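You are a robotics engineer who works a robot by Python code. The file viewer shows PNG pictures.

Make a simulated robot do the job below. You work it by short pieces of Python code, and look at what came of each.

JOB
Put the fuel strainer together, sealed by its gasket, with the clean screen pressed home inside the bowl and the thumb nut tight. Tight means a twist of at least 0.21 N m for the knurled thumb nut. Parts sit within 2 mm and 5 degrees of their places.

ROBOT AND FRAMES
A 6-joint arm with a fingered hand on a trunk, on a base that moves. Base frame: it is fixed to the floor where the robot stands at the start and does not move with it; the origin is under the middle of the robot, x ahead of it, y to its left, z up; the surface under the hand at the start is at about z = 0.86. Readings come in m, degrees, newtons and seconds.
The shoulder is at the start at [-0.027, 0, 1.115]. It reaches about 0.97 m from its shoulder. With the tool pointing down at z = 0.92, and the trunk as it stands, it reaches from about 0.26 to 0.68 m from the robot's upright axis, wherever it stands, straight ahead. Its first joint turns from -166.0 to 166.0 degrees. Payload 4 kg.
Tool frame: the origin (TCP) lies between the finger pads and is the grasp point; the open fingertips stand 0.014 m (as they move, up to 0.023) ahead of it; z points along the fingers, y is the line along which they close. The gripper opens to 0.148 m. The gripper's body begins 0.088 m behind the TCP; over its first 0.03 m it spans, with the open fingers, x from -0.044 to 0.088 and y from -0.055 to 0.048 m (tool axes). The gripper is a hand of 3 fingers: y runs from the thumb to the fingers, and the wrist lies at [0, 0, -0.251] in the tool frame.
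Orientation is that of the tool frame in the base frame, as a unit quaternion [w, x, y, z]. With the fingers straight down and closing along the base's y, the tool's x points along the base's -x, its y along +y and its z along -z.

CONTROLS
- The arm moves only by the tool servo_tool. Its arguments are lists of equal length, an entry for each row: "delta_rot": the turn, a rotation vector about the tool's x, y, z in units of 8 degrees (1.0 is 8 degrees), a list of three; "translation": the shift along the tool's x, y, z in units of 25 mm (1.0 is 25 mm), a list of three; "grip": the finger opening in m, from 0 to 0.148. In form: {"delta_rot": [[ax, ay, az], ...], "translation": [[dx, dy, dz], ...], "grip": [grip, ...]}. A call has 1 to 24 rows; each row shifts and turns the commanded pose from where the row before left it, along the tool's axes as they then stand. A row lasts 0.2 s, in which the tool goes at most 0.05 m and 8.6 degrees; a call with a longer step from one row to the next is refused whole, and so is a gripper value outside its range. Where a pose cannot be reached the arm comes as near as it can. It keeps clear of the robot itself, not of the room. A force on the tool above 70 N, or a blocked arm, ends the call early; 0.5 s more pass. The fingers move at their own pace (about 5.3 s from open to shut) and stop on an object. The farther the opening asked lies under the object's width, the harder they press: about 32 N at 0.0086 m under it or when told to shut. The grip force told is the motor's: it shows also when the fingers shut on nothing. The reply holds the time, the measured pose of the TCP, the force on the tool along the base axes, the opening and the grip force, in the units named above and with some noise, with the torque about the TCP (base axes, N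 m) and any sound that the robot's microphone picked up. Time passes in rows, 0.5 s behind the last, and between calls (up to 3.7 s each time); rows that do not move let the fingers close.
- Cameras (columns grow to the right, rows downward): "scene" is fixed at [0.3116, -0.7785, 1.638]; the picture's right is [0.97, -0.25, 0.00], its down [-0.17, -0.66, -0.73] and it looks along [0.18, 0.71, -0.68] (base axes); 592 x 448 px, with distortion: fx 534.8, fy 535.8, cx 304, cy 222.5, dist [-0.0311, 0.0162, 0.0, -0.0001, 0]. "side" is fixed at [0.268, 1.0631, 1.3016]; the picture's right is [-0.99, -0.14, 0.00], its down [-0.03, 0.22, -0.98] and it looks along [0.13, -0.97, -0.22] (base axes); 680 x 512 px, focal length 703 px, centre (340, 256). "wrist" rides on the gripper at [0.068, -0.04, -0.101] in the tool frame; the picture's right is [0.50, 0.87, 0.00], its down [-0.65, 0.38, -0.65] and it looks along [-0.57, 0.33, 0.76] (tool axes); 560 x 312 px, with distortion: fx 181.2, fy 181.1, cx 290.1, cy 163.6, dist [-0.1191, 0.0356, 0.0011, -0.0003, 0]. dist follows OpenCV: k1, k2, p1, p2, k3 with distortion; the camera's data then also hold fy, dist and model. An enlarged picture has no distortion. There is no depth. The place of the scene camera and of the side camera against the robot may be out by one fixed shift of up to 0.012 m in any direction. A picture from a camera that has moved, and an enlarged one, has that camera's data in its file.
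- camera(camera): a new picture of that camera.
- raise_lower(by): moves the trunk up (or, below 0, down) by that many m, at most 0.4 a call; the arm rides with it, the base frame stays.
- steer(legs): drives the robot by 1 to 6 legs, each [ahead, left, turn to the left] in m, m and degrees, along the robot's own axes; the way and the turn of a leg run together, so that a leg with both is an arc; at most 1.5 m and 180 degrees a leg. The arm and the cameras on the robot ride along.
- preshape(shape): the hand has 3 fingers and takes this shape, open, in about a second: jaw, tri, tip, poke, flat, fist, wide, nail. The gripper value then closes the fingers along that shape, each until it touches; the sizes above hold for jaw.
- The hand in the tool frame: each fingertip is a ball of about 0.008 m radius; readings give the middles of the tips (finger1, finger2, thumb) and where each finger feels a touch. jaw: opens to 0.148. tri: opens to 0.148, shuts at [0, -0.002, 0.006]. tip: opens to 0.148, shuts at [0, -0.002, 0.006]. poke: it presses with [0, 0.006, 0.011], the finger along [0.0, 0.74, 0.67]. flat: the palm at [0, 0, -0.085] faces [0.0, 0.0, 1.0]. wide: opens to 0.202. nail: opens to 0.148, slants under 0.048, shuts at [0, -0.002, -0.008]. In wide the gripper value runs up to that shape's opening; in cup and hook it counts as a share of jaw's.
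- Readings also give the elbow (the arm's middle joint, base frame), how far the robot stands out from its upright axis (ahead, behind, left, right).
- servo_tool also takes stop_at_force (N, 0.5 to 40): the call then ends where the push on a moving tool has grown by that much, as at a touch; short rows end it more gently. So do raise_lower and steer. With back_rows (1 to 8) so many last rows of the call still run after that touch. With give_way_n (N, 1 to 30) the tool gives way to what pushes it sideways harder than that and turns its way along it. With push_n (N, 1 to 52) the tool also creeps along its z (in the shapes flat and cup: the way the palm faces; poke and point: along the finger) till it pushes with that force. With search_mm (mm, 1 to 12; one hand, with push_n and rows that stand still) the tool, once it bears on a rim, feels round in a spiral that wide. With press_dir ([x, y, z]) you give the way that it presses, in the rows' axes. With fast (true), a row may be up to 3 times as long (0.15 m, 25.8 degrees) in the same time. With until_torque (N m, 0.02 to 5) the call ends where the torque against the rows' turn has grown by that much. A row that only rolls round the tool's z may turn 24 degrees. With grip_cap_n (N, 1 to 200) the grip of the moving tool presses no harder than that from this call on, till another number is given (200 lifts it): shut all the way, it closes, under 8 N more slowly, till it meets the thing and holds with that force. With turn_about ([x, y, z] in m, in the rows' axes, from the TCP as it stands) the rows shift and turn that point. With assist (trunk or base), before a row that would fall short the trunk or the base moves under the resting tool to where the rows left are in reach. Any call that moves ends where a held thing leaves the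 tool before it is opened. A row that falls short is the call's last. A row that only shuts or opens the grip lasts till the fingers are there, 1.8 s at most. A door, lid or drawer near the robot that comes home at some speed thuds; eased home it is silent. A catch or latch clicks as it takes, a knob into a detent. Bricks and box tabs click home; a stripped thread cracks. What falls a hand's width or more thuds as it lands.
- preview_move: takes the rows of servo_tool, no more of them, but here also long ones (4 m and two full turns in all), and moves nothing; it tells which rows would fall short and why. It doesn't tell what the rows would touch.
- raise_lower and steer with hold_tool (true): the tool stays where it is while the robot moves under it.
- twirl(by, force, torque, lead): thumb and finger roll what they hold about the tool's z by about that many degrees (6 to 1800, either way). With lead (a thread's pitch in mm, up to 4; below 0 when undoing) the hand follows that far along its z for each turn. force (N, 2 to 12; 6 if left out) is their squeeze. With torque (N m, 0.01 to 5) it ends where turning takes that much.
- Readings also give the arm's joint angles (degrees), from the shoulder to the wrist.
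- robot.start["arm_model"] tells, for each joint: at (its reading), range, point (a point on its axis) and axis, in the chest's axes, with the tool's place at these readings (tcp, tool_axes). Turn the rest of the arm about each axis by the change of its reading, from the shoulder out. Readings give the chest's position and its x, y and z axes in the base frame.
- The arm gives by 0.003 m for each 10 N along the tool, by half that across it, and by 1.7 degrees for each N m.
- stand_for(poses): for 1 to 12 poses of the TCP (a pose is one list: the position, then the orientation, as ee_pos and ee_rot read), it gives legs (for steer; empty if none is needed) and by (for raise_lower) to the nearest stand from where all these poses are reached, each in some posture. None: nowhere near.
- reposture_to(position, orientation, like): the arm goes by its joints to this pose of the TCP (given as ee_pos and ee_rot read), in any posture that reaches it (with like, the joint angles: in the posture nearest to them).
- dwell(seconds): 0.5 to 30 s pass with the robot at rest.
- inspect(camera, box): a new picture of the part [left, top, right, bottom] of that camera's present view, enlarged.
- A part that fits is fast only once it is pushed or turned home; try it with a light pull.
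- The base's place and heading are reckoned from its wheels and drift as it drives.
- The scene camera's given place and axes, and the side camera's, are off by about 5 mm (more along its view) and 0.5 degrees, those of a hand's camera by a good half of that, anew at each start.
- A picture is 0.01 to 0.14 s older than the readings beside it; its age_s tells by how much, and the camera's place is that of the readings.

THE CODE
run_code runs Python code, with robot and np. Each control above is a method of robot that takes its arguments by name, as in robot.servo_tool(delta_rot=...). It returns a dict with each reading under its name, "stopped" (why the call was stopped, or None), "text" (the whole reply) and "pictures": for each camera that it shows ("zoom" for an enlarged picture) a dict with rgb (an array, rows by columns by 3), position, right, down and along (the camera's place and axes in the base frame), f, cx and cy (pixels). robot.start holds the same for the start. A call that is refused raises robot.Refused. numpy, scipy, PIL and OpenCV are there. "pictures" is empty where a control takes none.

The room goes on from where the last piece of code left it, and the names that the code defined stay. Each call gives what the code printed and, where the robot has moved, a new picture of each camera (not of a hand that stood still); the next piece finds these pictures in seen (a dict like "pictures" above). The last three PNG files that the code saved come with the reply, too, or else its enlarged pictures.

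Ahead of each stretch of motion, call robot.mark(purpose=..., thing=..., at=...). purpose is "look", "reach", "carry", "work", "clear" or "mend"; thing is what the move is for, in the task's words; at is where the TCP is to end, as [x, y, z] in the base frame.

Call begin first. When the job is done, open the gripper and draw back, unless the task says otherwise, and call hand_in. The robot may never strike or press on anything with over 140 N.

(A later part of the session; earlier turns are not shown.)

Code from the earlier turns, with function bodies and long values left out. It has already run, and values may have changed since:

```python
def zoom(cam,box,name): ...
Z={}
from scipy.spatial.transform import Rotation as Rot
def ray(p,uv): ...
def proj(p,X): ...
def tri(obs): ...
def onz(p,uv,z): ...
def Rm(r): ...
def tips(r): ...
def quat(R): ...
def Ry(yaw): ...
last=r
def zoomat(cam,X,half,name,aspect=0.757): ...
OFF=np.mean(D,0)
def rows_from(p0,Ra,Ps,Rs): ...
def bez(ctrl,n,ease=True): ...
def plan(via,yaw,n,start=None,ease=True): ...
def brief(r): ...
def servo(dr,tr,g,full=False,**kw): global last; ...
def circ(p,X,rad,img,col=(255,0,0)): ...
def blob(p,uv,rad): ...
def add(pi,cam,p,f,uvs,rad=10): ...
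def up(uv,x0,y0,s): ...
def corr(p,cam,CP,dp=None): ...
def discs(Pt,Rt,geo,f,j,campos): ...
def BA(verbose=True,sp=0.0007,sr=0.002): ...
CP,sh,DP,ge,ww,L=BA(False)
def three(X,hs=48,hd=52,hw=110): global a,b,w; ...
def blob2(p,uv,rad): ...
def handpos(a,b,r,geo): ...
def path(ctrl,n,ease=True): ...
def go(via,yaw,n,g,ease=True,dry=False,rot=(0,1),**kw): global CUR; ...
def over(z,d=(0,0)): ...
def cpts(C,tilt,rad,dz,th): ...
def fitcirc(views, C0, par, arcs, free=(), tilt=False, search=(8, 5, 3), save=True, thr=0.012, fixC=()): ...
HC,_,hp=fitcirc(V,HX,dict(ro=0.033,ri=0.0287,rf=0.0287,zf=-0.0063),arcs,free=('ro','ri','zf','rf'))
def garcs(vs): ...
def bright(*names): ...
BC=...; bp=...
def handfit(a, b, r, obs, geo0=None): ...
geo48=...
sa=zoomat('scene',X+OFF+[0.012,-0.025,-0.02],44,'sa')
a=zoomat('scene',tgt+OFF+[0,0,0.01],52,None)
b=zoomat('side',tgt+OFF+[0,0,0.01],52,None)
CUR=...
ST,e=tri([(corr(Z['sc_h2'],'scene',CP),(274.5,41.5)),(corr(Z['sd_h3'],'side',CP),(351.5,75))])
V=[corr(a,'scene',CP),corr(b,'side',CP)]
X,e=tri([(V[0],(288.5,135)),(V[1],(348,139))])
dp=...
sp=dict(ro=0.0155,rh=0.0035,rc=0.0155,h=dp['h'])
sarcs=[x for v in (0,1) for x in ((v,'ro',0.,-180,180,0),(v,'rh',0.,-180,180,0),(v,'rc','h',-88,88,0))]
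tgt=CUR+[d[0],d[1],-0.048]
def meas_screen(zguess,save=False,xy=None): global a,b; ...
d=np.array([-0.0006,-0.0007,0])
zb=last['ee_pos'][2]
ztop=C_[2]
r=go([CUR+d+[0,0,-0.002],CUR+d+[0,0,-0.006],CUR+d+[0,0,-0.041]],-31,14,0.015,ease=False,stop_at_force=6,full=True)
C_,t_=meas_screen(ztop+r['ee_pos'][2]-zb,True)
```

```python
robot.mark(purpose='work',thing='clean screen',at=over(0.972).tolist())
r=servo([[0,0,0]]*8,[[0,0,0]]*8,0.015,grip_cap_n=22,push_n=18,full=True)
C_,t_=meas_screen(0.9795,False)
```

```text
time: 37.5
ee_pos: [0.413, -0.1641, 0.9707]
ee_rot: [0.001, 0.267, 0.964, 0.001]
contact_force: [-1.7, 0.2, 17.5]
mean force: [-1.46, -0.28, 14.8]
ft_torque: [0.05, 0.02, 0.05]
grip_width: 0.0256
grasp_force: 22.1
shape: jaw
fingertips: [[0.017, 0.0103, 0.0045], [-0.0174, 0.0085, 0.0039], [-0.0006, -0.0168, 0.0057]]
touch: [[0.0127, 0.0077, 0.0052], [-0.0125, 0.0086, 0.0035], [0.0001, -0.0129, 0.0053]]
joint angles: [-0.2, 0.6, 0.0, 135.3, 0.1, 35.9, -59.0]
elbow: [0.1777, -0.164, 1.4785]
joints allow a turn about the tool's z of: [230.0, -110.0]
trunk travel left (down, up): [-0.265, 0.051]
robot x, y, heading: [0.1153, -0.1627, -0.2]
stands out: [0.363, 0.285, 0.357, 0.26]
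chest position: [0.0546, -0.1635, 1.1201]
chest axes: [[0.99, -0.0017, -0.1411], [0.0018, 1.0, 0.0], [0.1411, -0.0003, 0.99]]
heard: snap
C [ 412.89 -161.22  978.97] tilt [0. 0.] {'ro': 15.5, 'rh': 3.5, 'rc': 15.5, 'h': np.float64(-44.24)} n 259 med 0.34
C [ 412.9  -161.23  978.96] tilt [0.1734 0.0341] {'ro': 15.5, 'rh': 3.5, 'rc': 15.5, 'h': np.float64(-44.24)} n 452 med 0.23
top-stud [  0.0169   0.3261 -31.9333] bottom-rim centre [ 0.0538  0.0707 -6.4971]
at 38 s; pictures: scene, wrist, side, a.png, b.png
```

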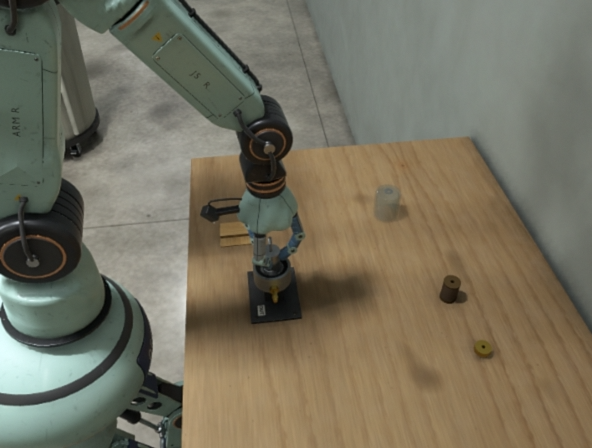

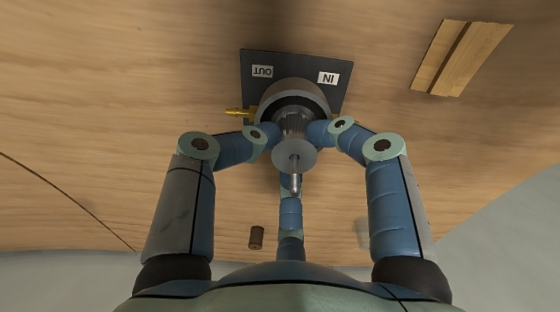

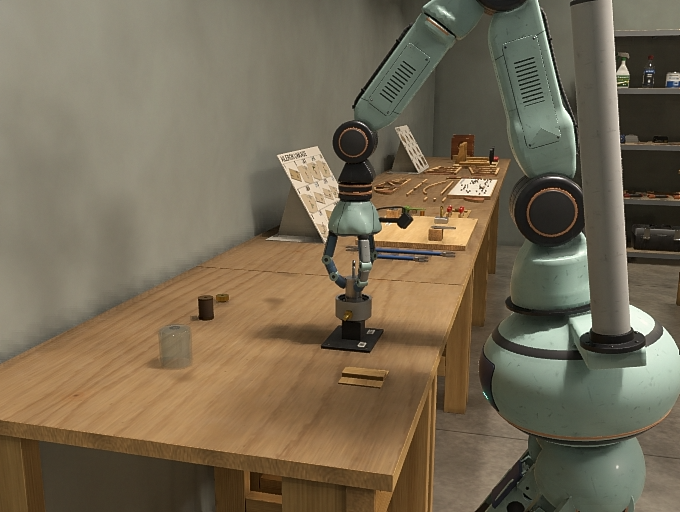

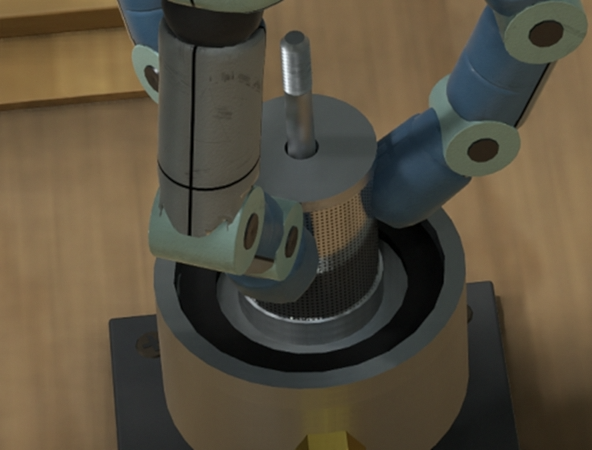

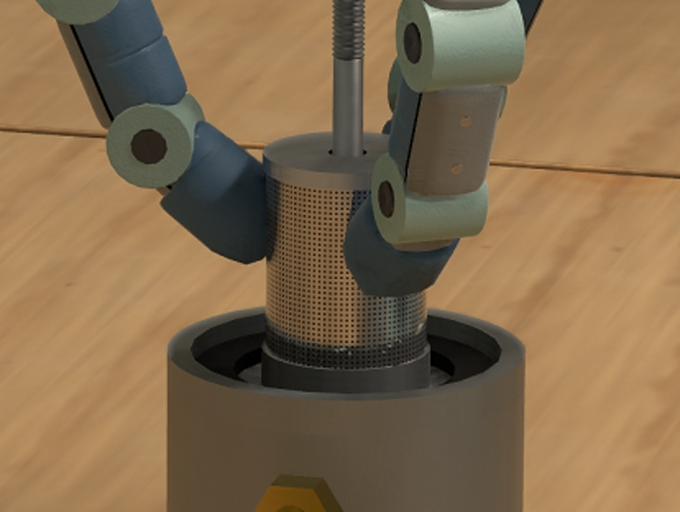

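```python
def dz(mm,n=2,g=0.015,still=0,**kw):
    return servo([[0,0,0]]*(n+still),[[0,0,-mm/25/n]]*n+[[0,0,0]]*still,g,**kw)
robot.mark(purpose='work',thing='clean screen',at=over(0.975).tolist())
r=dz(6.0,4,still=3,full=True)
C_,t_=meas_screen(0.979,False)
```

```text
time: 39.0
ee_pos: [0.4131, -0.1633, 0.9721]
ee_rot: [-0.001, 0.267, 0.964, 0.002]
contact_force: [0.4, -0.4, 3.7]
mean force: [-0.6, 0.0, 2.51]
ft_torque: [0.05, 0.02, 0.03]
grip_width: 0.0254
grasp_force: 21.7
shape: jaw
fingertips: [[0.017, 0.0103, 0.0045], [-0.0174, 0.0085, 0.0039], [-0.0006, -0.0168, 0.0057]]
touch: [[0.0126, 0.0084, 0.0046], [-0.0119, 0.0082, 0.0032], [0.0012, -0.0133, 0.0047]]
joint angles: [-0.2, 0.5, 0.0, 135.2, 0.1, 36.2, -59.0]
elbow: [0.1794, -0.1667, 1.4765]
joints allow a turn about the tool's z of: [230.0, -110.0]
trunk travel left (down, up): [-0.265, 0.051]
robot x, y, heading: [0.1153, -0.1627, -0.2]
stands out: [0.363, 0.284, 0.357, 0.26]
chest position: [0.0536, -0.1637, 1.1185]
chest axes: [[0.9899, -0.0018, -0.1417], [0.0018, 1.0, 0.0], [0.1417, -0.0003, 0.9899]]
C [ 412.88 -161.21  979.  ] tilt [0. 0.] {'ro': 15.5, 'rh': 3.5, 'rc': 15.5, 'h': np.float64(-44.24)} n 266 med 0.3
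C [ 412.89 -161.23  978.98] tilt [0.1631 0.0293] {'ro': 15.5, 'rh': 3.5, 'rc': 15.5, 'h': np.float64(-44.24)} n 455 med 0.24
top-stud [  0.007    0.3286 -31.9107] bottom-rim centre [ 0.0477  0.0652 -6.4745]
at 39 s; pictures: scene, wrist, side, a.png, b.png
```

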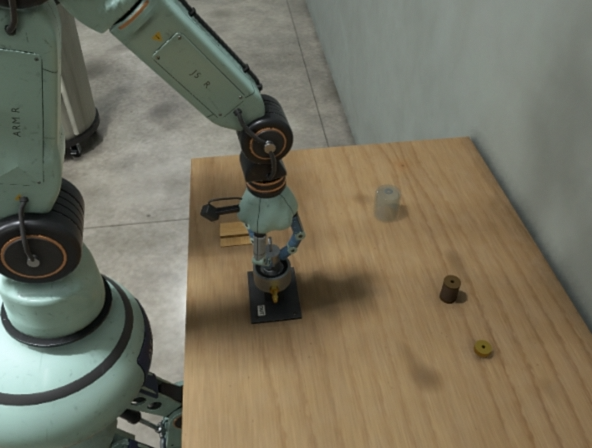

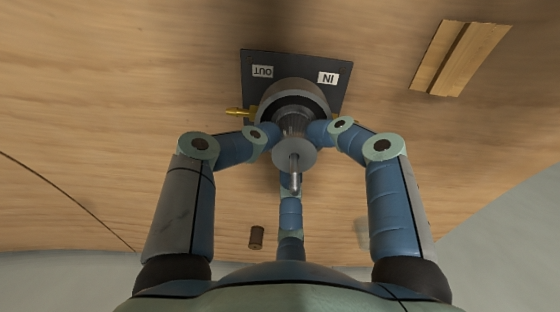

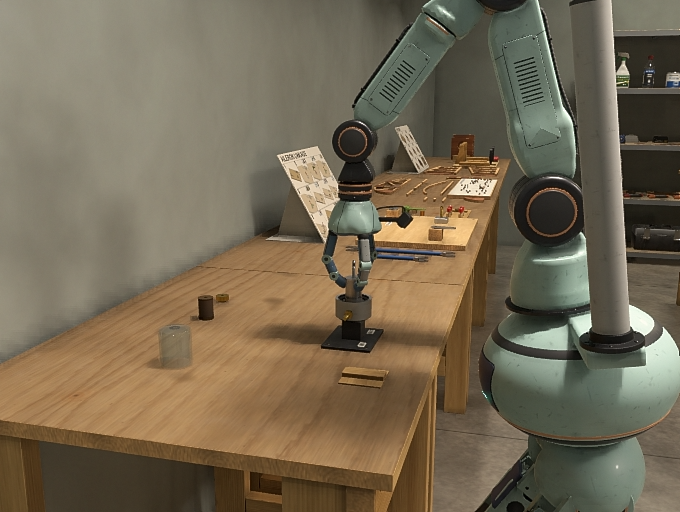

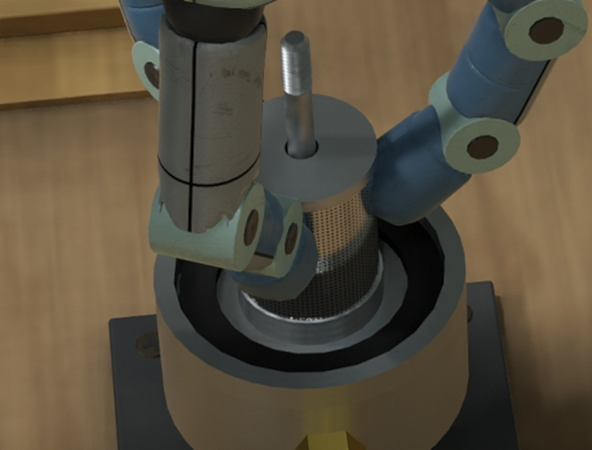

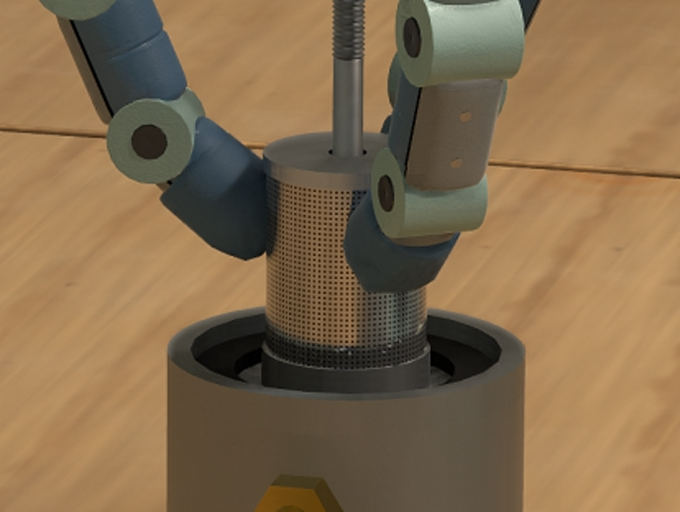

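```python
r=dz(2.5,2,still=3,full=True)
C_,t_=meas_screen(0.979,False)
```

```text
time: 40.1
ee_pos: [0.413, -0.1633, 0.9725]
ee_rot: [-0.001, 0.267, 0.964, 0.001]
contact_force: [0.2, 0.3, -3.8]
mean force: [-0.16, 0.05, -2.89]
ft_torque: [0.04, 0.0, 0.05]
grip_width: 0.0251
grasp_force: 21.5
shape: jaw
fingertips: [[0.017, 0.0103, 0.0045], [-0.0174, 0.0085, 0.0049], [-0.0006, -0.0168, 0.0057]]
touch: [[0.0125, 0.0086, 0.0052], [-0.0117, 0.0083, 0.0047], [0.0002, -0.0126, 0.0056]]
joint angles: [-0.2, 0.4, 0.0, 135.2, 0.1, 36.3, -59.0]
elbow: [0.1794, -0.1667, 1.4765]
joints allow a turn about the tool's z of: [230.0, -110.0]
trunk travel left (down, up): [-0.265, 0.051]
robot x, y, heading: [0.1153, -0.1627, -0.2]
stands out: [0.363, 0.284, 0.357, 0.26]
chest position: [0.0539, -0.1637, 1.1185]
chest axes: [[0.9899, -0.0018, -0.1419], [0.0018, 1.0, 0.0], [0.1419, -0.0003, 0.9899]]
C [ 412.89 -161.2   979.  ] tilt [0. 0.] {'ro': 15.5, 'rh': 3.5, 'rc': 15.5, 'h': np.float64(-44.24)} n 263 med 0.31
C [ 412.91 -161.22  978.99] tilt [0.1625 0.0627] {'ro': 15.5, 'rh': 3.5, 'rc': 15.5, 'h': np.float64(-44.24)} n 451 med 0.24
top-stud [  0.0259   0.3361 -31.9047] bottom-rim centre [ 0.0408  0.0722 -6.4684]
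at 40 s; pictures: scene, wrist, side, a.png, b.png
```

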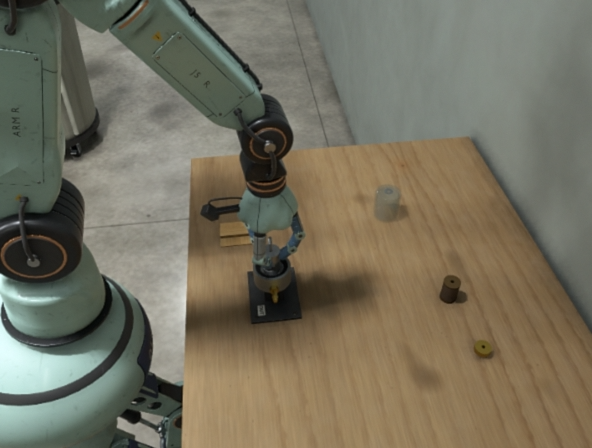

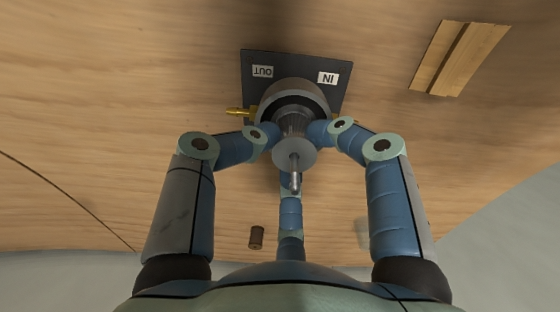

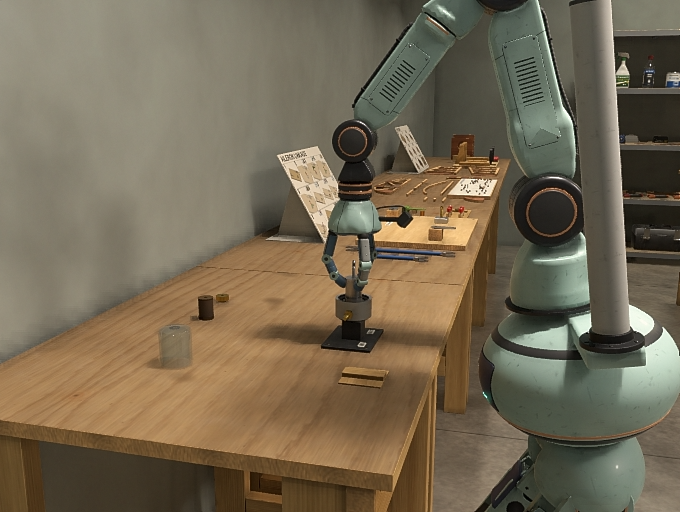

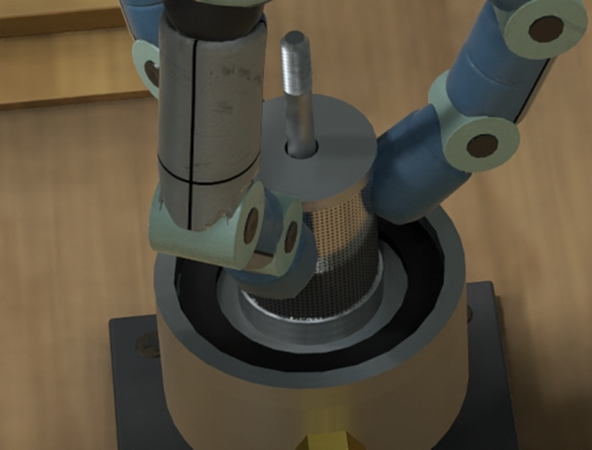

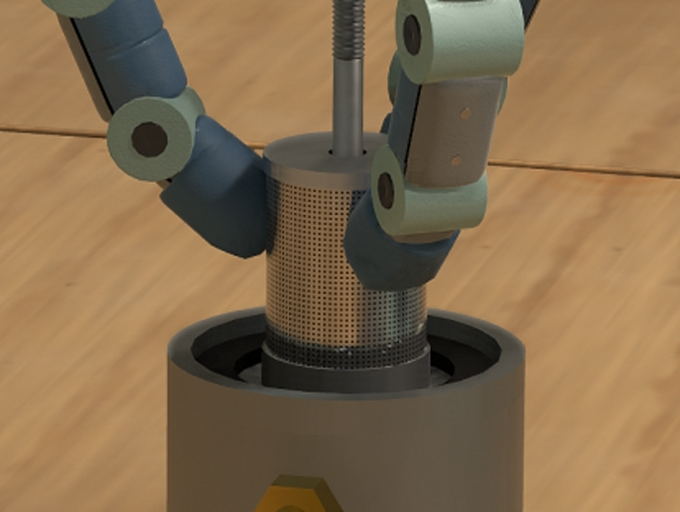

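```python
robot.mark(purpose='clear',thing='clean screen',at=over(0.975).tolist())
r=servo([[0,0,0]],[[0,0,0]],0.044)
CUR=np.array([HC[0],HC[1],r['ee_pos'][2]+0.0005])
tgt=np.array([BC[0],BC[1],0.958])
robot.mark(purpose='reach',thing='bowl',at=[float(BC[0]),float(BC[1]),0.910])
via=[over(1.07),[0.55,-0.085,1.055],[tgt[0],tgt[1],1.02],tgt]
r=go(via,-31,19,np.linspace(0.049,0.080,7).tolist()+[0.080]*12)
H9=three(BC+[0,0,0.02],hs=56,hd=60,hw=90)
geo80=ge[1]+(ge[1]-geo48)*0.55
print(handpos(a,b,last,geo80),BC)
```

```text
pos [0.4129, -0.1638, 0.9732] yaw -31.2 zaxis [ 0.  0. -1.] F [0.3, -0.5, 0.2] T [0.02, -0.02, 0.01] grip 0.0455 0.0 stopped None
pos [0.6922, -0.0046, 0.9571] yaw -30.6 zaxis [ 0.0019 -0.0005 -1.    ] F [0.4, -0.5, -0.3] T [0.0, 0.0, -0.03] grip 0.0793 0.1 stopped None
(array([ 0.6927, -0.0043,  0.9596]), 7, np.float64(0.5162981431893718)) [ 0.6936 -0.0033  0.922 ]
at 45 s; pictures: scene, wrist, side, a.png, b.png, w.png
```

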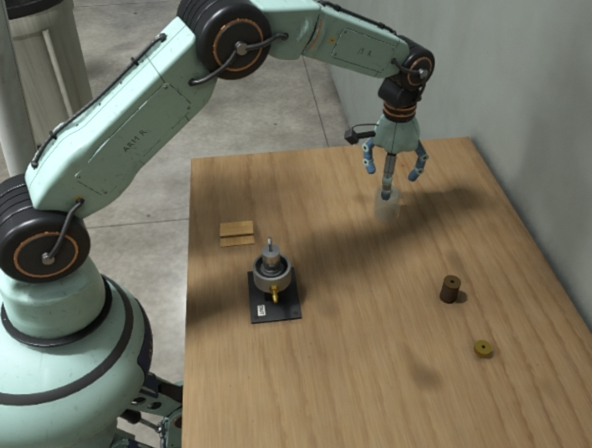

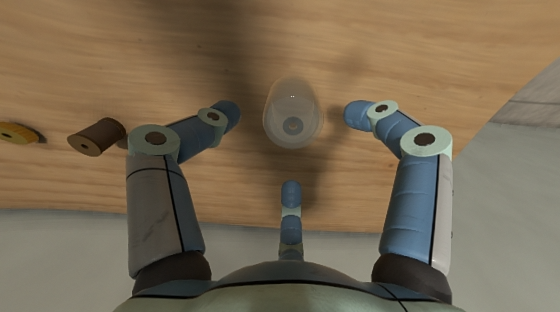

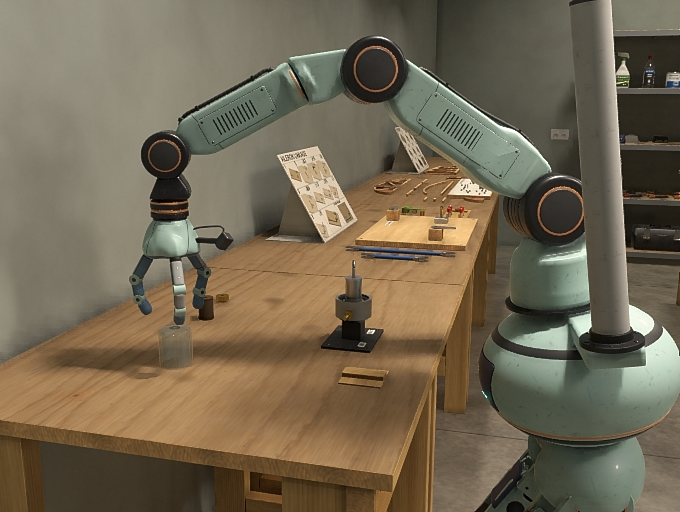

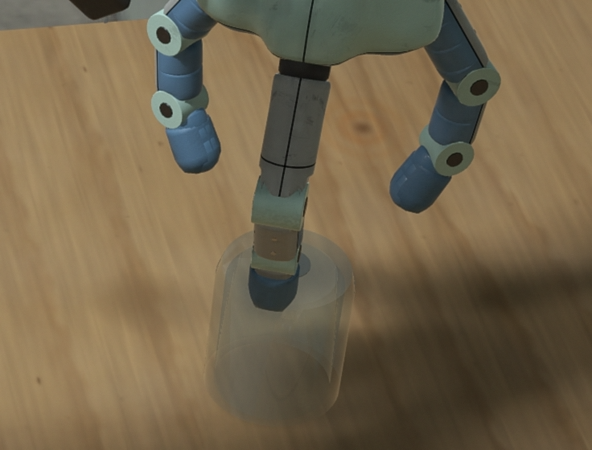

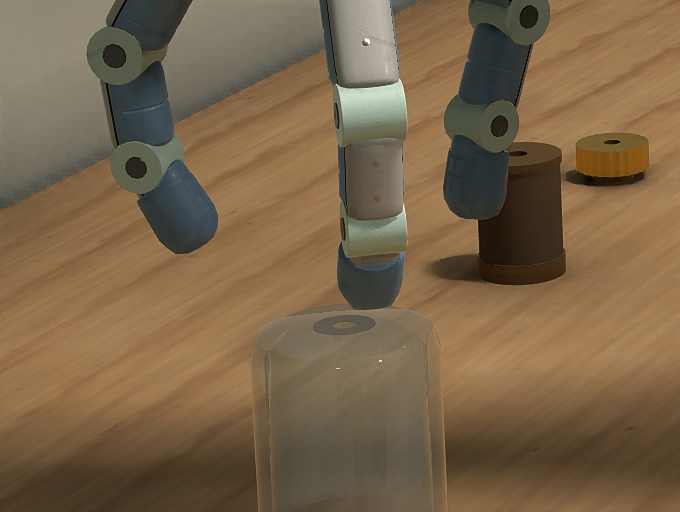

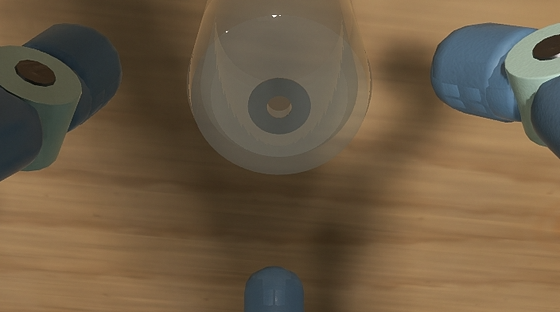

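```python
CUR=np.array([0.6927,-0.0043,0.9596])
tgt=np.array([BC[0],BC[1],0.911])
r=go([tgt],-31,10,np.linspace(0.080,0.068,10),ease=False,stop_at_force=4)
a=zoomat('scene',tgt+OFF+[0,0,0.01],56,None);b=zoomat('side',tgt+OFF+[0,0,0.01],60,None)
hp_,n_,e_=handpos(a,b,last,ge[1]);print(hp_,n_,e_,tgt)
if r['stopped'] is None and n_>=4 and np.linalg.norm((hp_-tgt)[:2])<0.0016:
    CUR=hp_.copy()
    r=servo([[0,0,0]]*2,[[0,0,0]]*2,0.04,grip_cap_n=12,full=True)
H10=three(BC+[0,0,-0.02],hs=50,hd=52,hw=80)
```

```text
pos [0.6922, -0.0025, 0.9083] yaw -31.1 zaxis [-0.0025 -0.0014 -1.    ] F [-0.1, 0.9, -0.2] T [-0.01, 0.01, -0.02] grip 0.0668 0.1 stopped None
[ 0.6931 -0.0028  0.9093] 6 0.470009009538404 [ 0.6936 -0.0033  0.911 ]
time: 49.0
ee_pos: [0.6922, -0.0025, 0.9082]
ee_rot: [-0.001, 0.268, 0.964, -0.001]
contact_force: [-0.3, 0.0, -0.1]
mean force: [-0.07, -0.08, 0.2]
ft_torque: [0.01, 0.01, 0.01]
grip_width: 0.0506
grasp_force: 12.6
shape: jaw
fingertips: [[0.0273, 0.0159, 0.0045], [-0.0281, 0.0163, 0.0058], [-0.0002, -0.0317, 0.0049]]
touch: [[0.0232, 0.014, 0.0045], [-0.0227, 0.0131, 0.0059], [0.0001, -0.0278, 0.0048]]
joint angles: [-15.3, 44.1, 0.0, 71.2, -2.6, 57.0, -42.4]
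elbow: [0.3945, -0.0883, 1.3167]
joints allow a turn about the tool's z of: [210.0, -130.0]
trunk travel left (down, up): [-0.265, 0.051]
robot x, y, heading: [0.1153, -0.1627, -0.2]
stands out: [0.65, 0.284, 0.357, 0.26]
chest position: [0.0538, -0.1637, 1.1185]
chest axes: [[0.9899, -0.0018, -0.1418], [0.0018, 1.0, 0.0], [0.1418, -0.0002, 0.9899]]
at 49 s; pictures: scene, wrist, side, a.png, b.png, w.png
```

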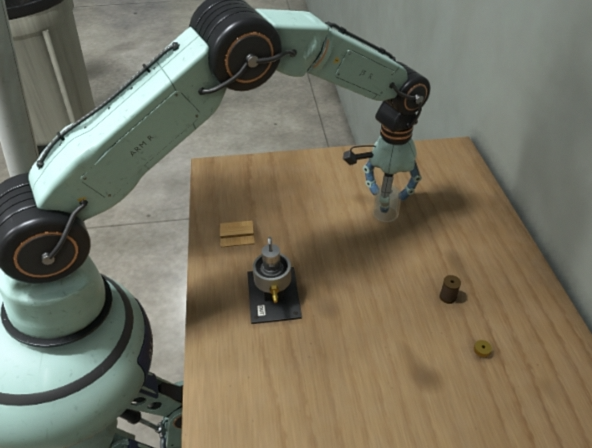

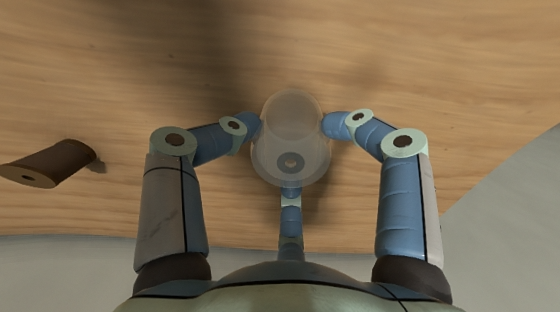

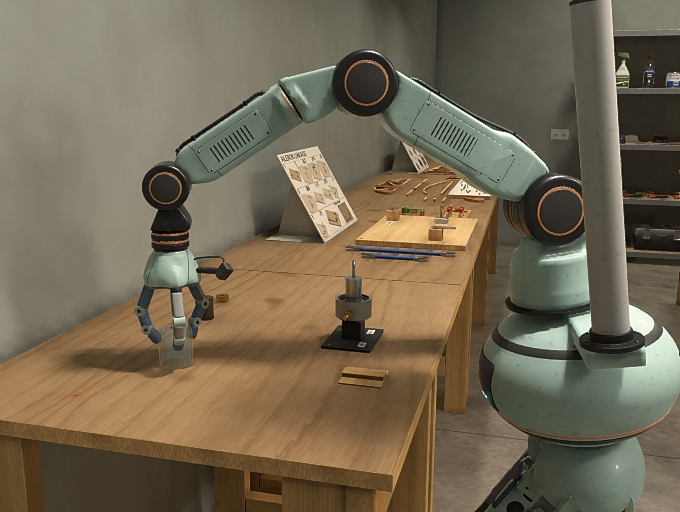

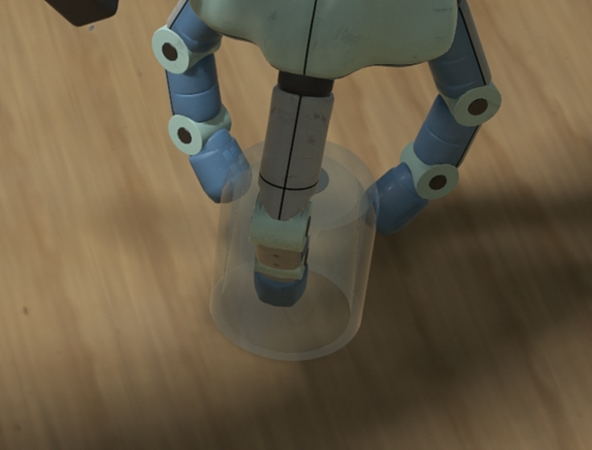

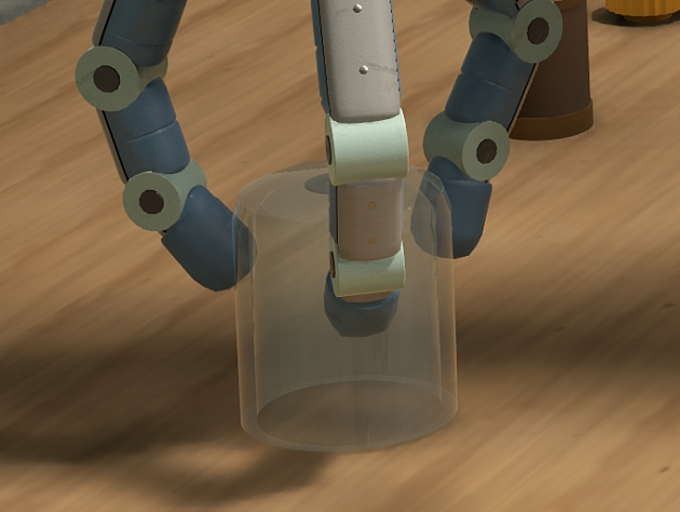

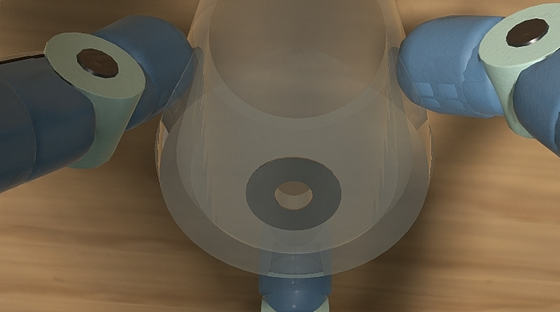

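```python
robot.mark(purpose='carry',thing='bowl',at=over(0.988).tolist())
via=[CUR+[0,0,0.11],[0.60,-0.055,1.105],over(1.11),over(1.075),over(1.045)]
go(via,-33,20,0.04,dry=True)
r=go(via,-33,20,0.04)
def meas_bowl(zguess,save=False,X=None):
    global a,b,V
    X0=np.array([ST[0],ST[1],zguess])
    a=zoomat('scene',X0+OFF+[0,0,-0.03],44,'a');b=zoomat('side',X0+OFF+[0,0,-0.03],40,'b')
    V=[corr(a,'scene',CP),corr(b,'side',CP)]
meas_bowl(1.058)
```

```text
[[ 0.6931 -0.0028  0.9129]
 [ 0.6929 -0.0029  0.9232]
 [ 0.6921 -0.0034  0.9395]
 [ 0.6901 -0.0045  0.9608]
 [ 0.6857 -0.007   0.9863]
 [ 0.6774 -0.0116  1.0144]
 [ 0.6631 -0.0196  1.0426]
 [ 0.6412 -0.0319  1.0668]
 [ 0.6136 -0.0474  1.0846]
 [ 0.583  -0.0647  1.0965]
 [ 0.5512 -0.0827  1.1036]
 [ 0.5197 -0.1006  1.1069]
 [ 0.4893 -0.1178  1.1078]
 [ 0.4608 -0.1339  1.1073]
 [ 0.4351 -0.1485  1.1048]
 [ 0.4141 -0.1604  1.0964]
 [ 0.4128 -0.1612  1.0752]
 [ 0.4128 -0.1612  1.0589]
 [ 0.4128 -0.1612  1.0486]
 [ 0.4128 -0.1612  1.045 ]]
pos [0.4116, -0.1608, 1.0429] yaw -33.2 zaxis [-0.0035  0.0094 -0.9999] F [-0.1, -1.5, -0.4] T [0.01, -0.02, -0.02] grip 0.0506 12.6 stopped None
at 53 s; pictures: scene, wrist, side, a.png, b.png
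```

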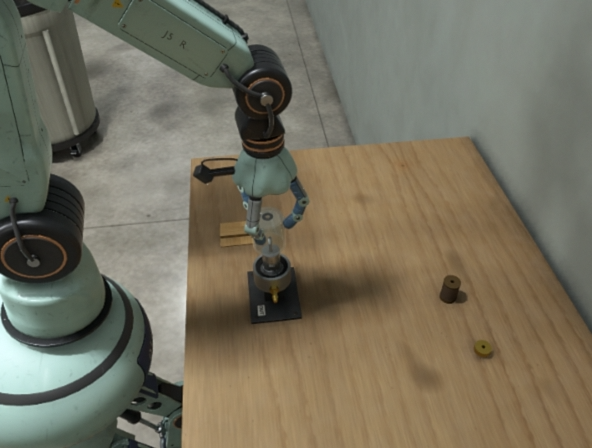

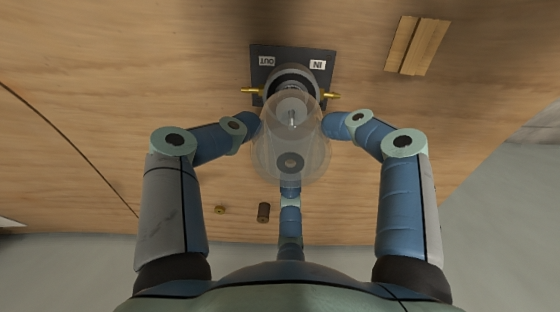

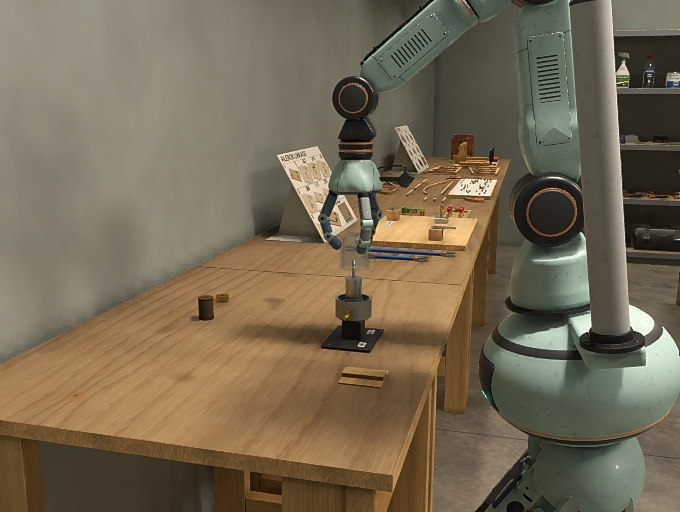

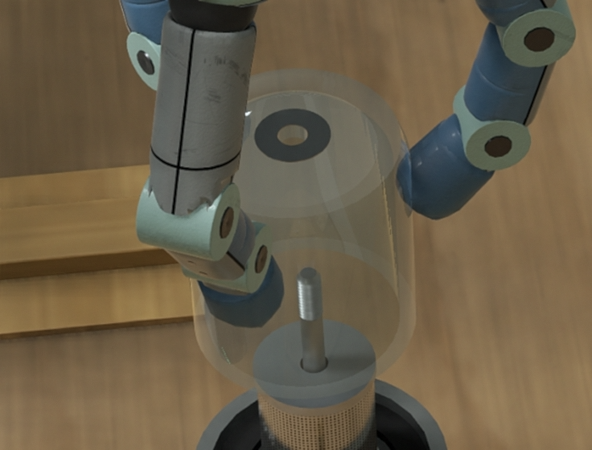

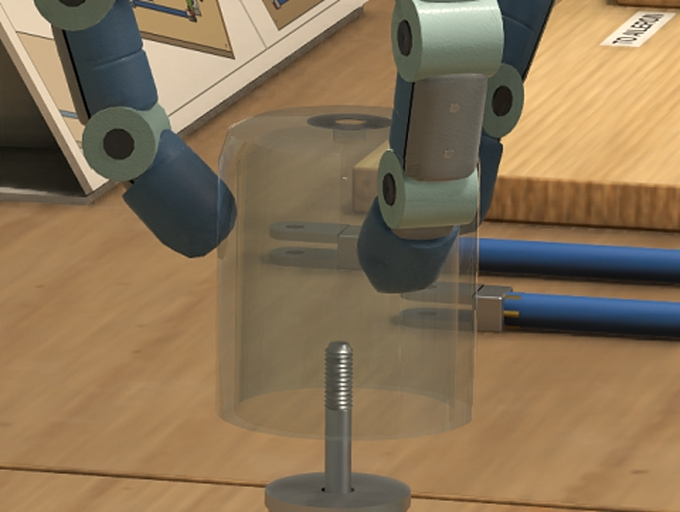

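```python
X,e=tri([(V[0],(292.5,134.5)),(V[1],(349.5,121))]);print(X,e)
barcs=[x for v in (0,1) for x in ((v,'rw',0.,-180,180,1),(v,'rh',0.,-180,180,-1),(v,'ro','h',-88,88,0))]
def fit_bowl(X,save=True,search=(5,3,3)):
    C_,t_,_=fitcirc(V,X,bp,barcs,tilt=True,search=search,thr=0.004,save=save)
    print('top-stud',(C_-ST)*1e3,'bottom-rim centre',(cpts(C_,t_,0,bp['h'],np.zeros(1))[0]-HC)*1e3)
    return C_,t_
C_,t_=fit_bowl(X)
```

```text
[ 0.4111 -0.1626  1.0586] [-0. -0. -0.]
C [ 411.04 -162.56 1058.53] tilt [ 0.9158 -0.3007] {'rw': np.float64(9.21), 'rh': np.float64(3.35), 'ro': np.float64(27.28), 'h': np.float64(-62.67)} n 582 med 0.49
top-stud [-1.8418 -1.0006 47.6366] bottom-rim centre [-1.4497 -0.3883 54.6509]
at 53 s; pictures: fit0.png, fit1.png
```

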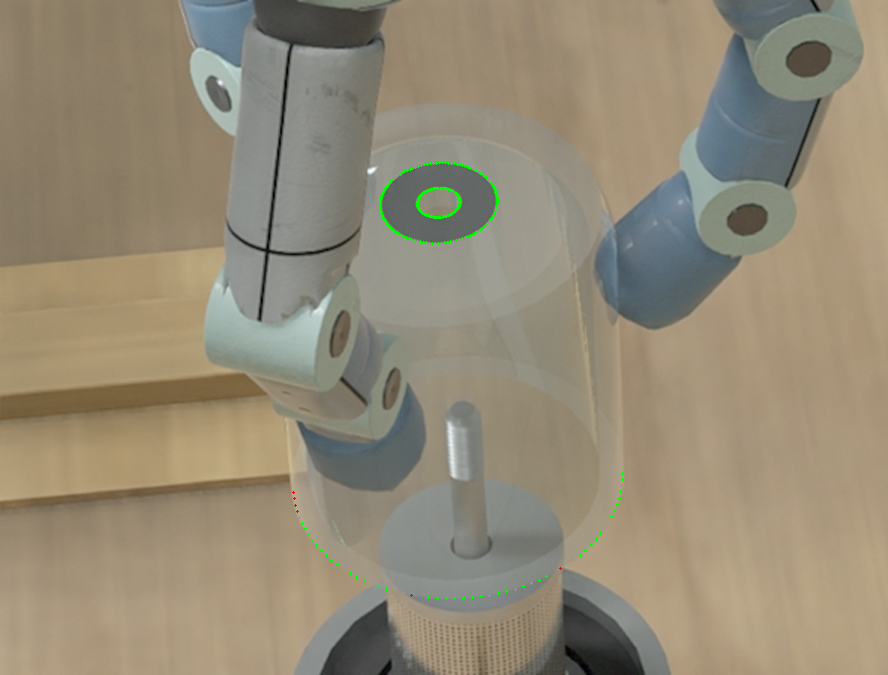

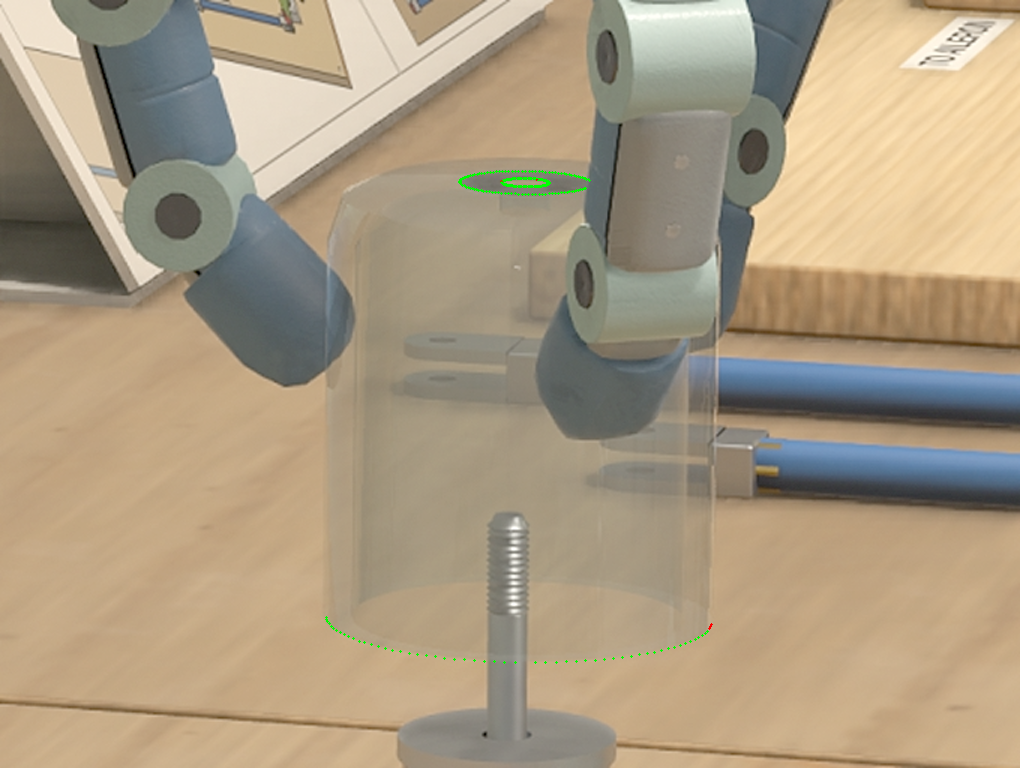

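```python
d=np.array([0.0017,0.0009,0])
r=go([CUR+d+[0,0,-0.010],CUR+d+[0,0,-0.040]],-33,8,0.04,ease=False,rot=(0,0.5),stop_at_force=5)
meas_bowl(C_[2]-0.04)
C1,_,_=fitcirc(V,[ST[0],ST[1],C_[2]-0.04],bp,[(0,'rw',0.,-180,180,1),(1,'rw',0.,-180,180,1),(1,'ro','h',-88,88,0)],search=(10,6),thr=0.004,save=False)
C_,t_=fit_bowl(C1)
```

```text
pos [0.4129, -0.1606, 1.0039] yaw -32.6 zaxis [ 0.0014 -0.0025 -1.    ] F [-0.6, 0.3, -1.3] T [0.0, -0.07, 0.03] grip 0.0505 11.7 stopped None
C [ 412.81 -161.34 1019.08] tilt [0. 0.] {'rw': np.float64(9.21), 'rh': np.float64(3.35), 'ro': np.float64(27.28), 'h': np.float64(-62.67)} n 287 med 0.45
C [ 412.78 -161.33 1019.08] tilt [-0.0466 -0.6628] {'rw': np.float64(9.21), 'rh': np.float64(3.35), 'ro': np.float64(27.28), 'h': np.float64(-62.67)} n 588 med 0.49
top-stud [-0.1047  0.2283  8.1891] bottom-rim centre [ 0.6835 -0.2119 15.1988]
at 55 s; pictures: scene, wrist, side, b.png, fit0.png, fit1.png
```

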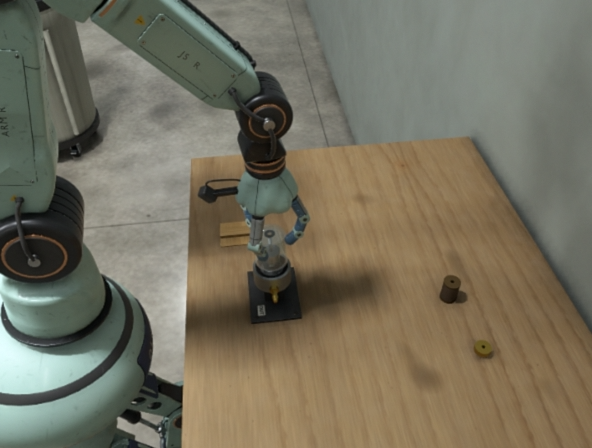

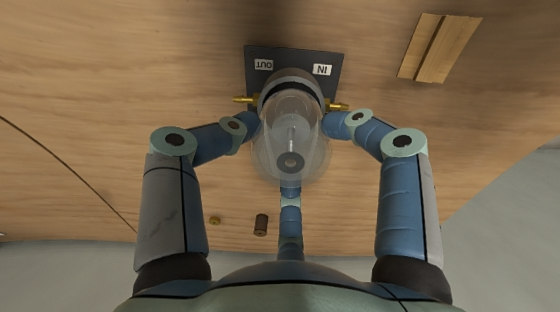

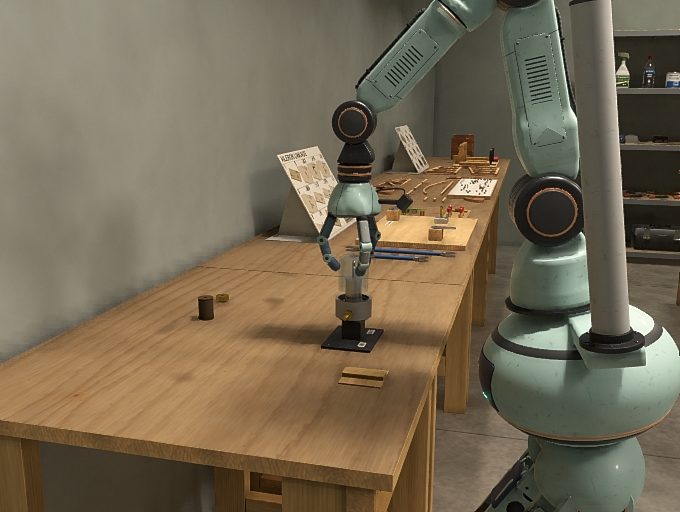

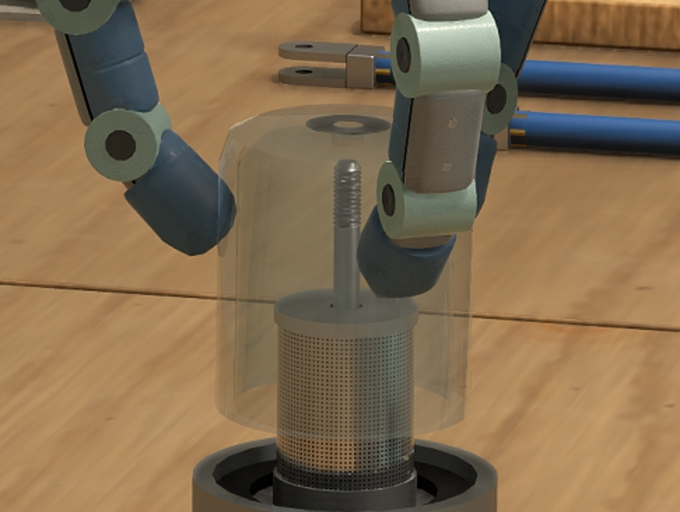

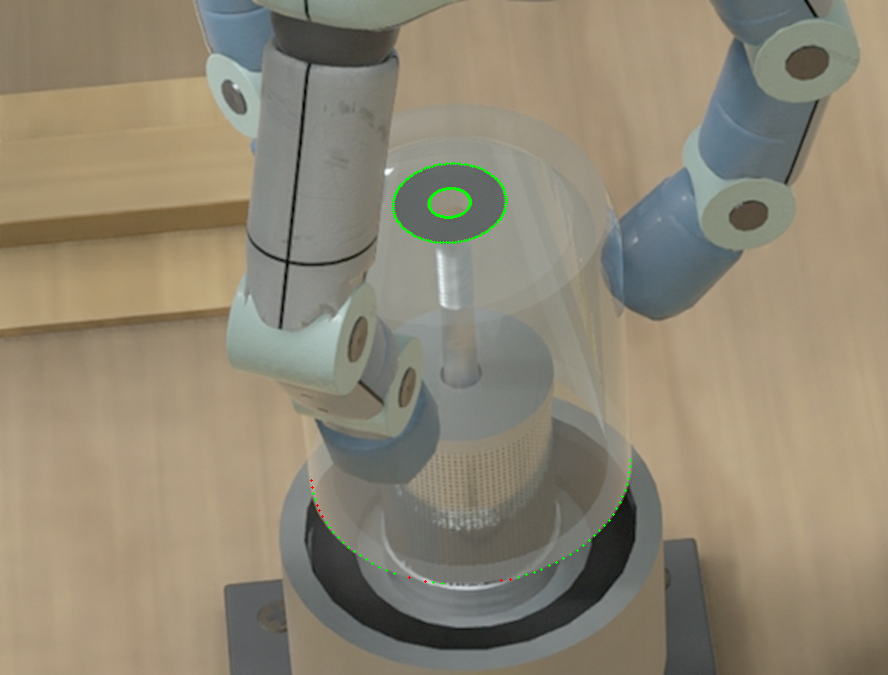

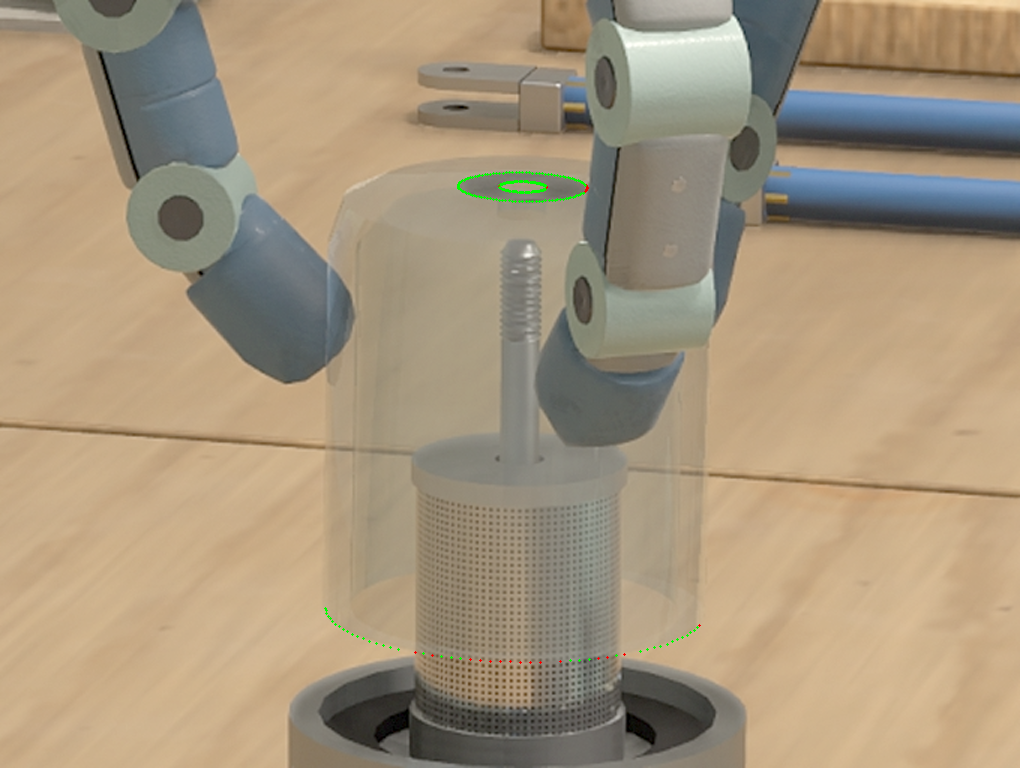

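```python
Rb=Rot.from_euler('y',0.4,degrees=True).as_matrix()@Rm(last)
zb=last['ee_pos'][2];ztop=C_[2]
r=go([CUR+[-0.0002,0,-0.022]],Rb,10,0.04,ease=False,stop_at_force=5,full=True)
zg=ztop+r['ee_pos'][2]-zb
meas_bowl(zg)
C1,_,_=fitcirc(V,[ST[0],ST[1],zg],bp,[(0,'rw',0.,-150,150,1),(1,'rw',0.,-150,150,1)],search=(9,5),thr=0.004,save=False)
C_,t_=fit_bowl(C1,False)
```

```text
time: 58.0
ee_pos: [0.4131, -0.1603, 0.9856]
ee_rot: [0.001, 0.281, 0.96, -0.001]
contact_force: [0.4, 0.8, 1.2]
ft_torque: [0.01, 0.04, 0.01]
grip_width: 0.0505
grasp_force: 12.4
shape: jaw
fingertips: [[0.028, 0.0157, 0.0057], [-0.0281, 0.0147, 0.005], [-0.0002, -0.0317, 0.0049]]
touch: [[0.0224, 0.0127, 0.0053], [-0.0227, 0.0127, 0.0051], [0.0001, -0.0268, 0.0047]]
joint angles: [-0.9, -1.2, 0.0, 134.3, -0.5, 38.6, -56.2]
elbow: [0.1687, -0.1619, 1.4792]
joints allow a turn about the tool's z of: [230.0, -110.0]
trunk travel left (down, up): [-0.265, 0.051]
robot x, y, heading: [0.1153, -0.1627, -0.2]
stands out: [0.372, 0.284, 0.357, 0.26]
chest position: [0.0538, -0.1637, 1.1185]
chest axes: [[0.9899, -0.0018, -0.1418], [0.0018, 1.0, 0.0], [0.1418, -0.0002, 0.9899]]
stopped in row 10: the force on the tool changed by as much as was asked; the commanded pose now lies on the row's line, as far along as the tool got
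C [ 413.28 -161.16 1000.14] tilt [0. 0.] {'rw': np.float64(9.21), 'rh': np.float64(3.35), 'ro': np.float64(27.28), 'h': np.float64(-62.67)} n 202 med 0.43
C [ 413.35 -161.09 1000.23] tilt [ 1.3229 -0.1203] {'rw': np.float64(9.21), 'rh': np.float64(3.35), 'ro': np.float64(27.28), 'h': np.float64(-62.67)} n 494 med 0.75
top-stud [  0.4672   0.4688 -10.6651] bottom-rim centre [ 0.662   1.5264 -3.6429]
at 58 s; pictures: scene, wrist, side, a.png, b.png
```

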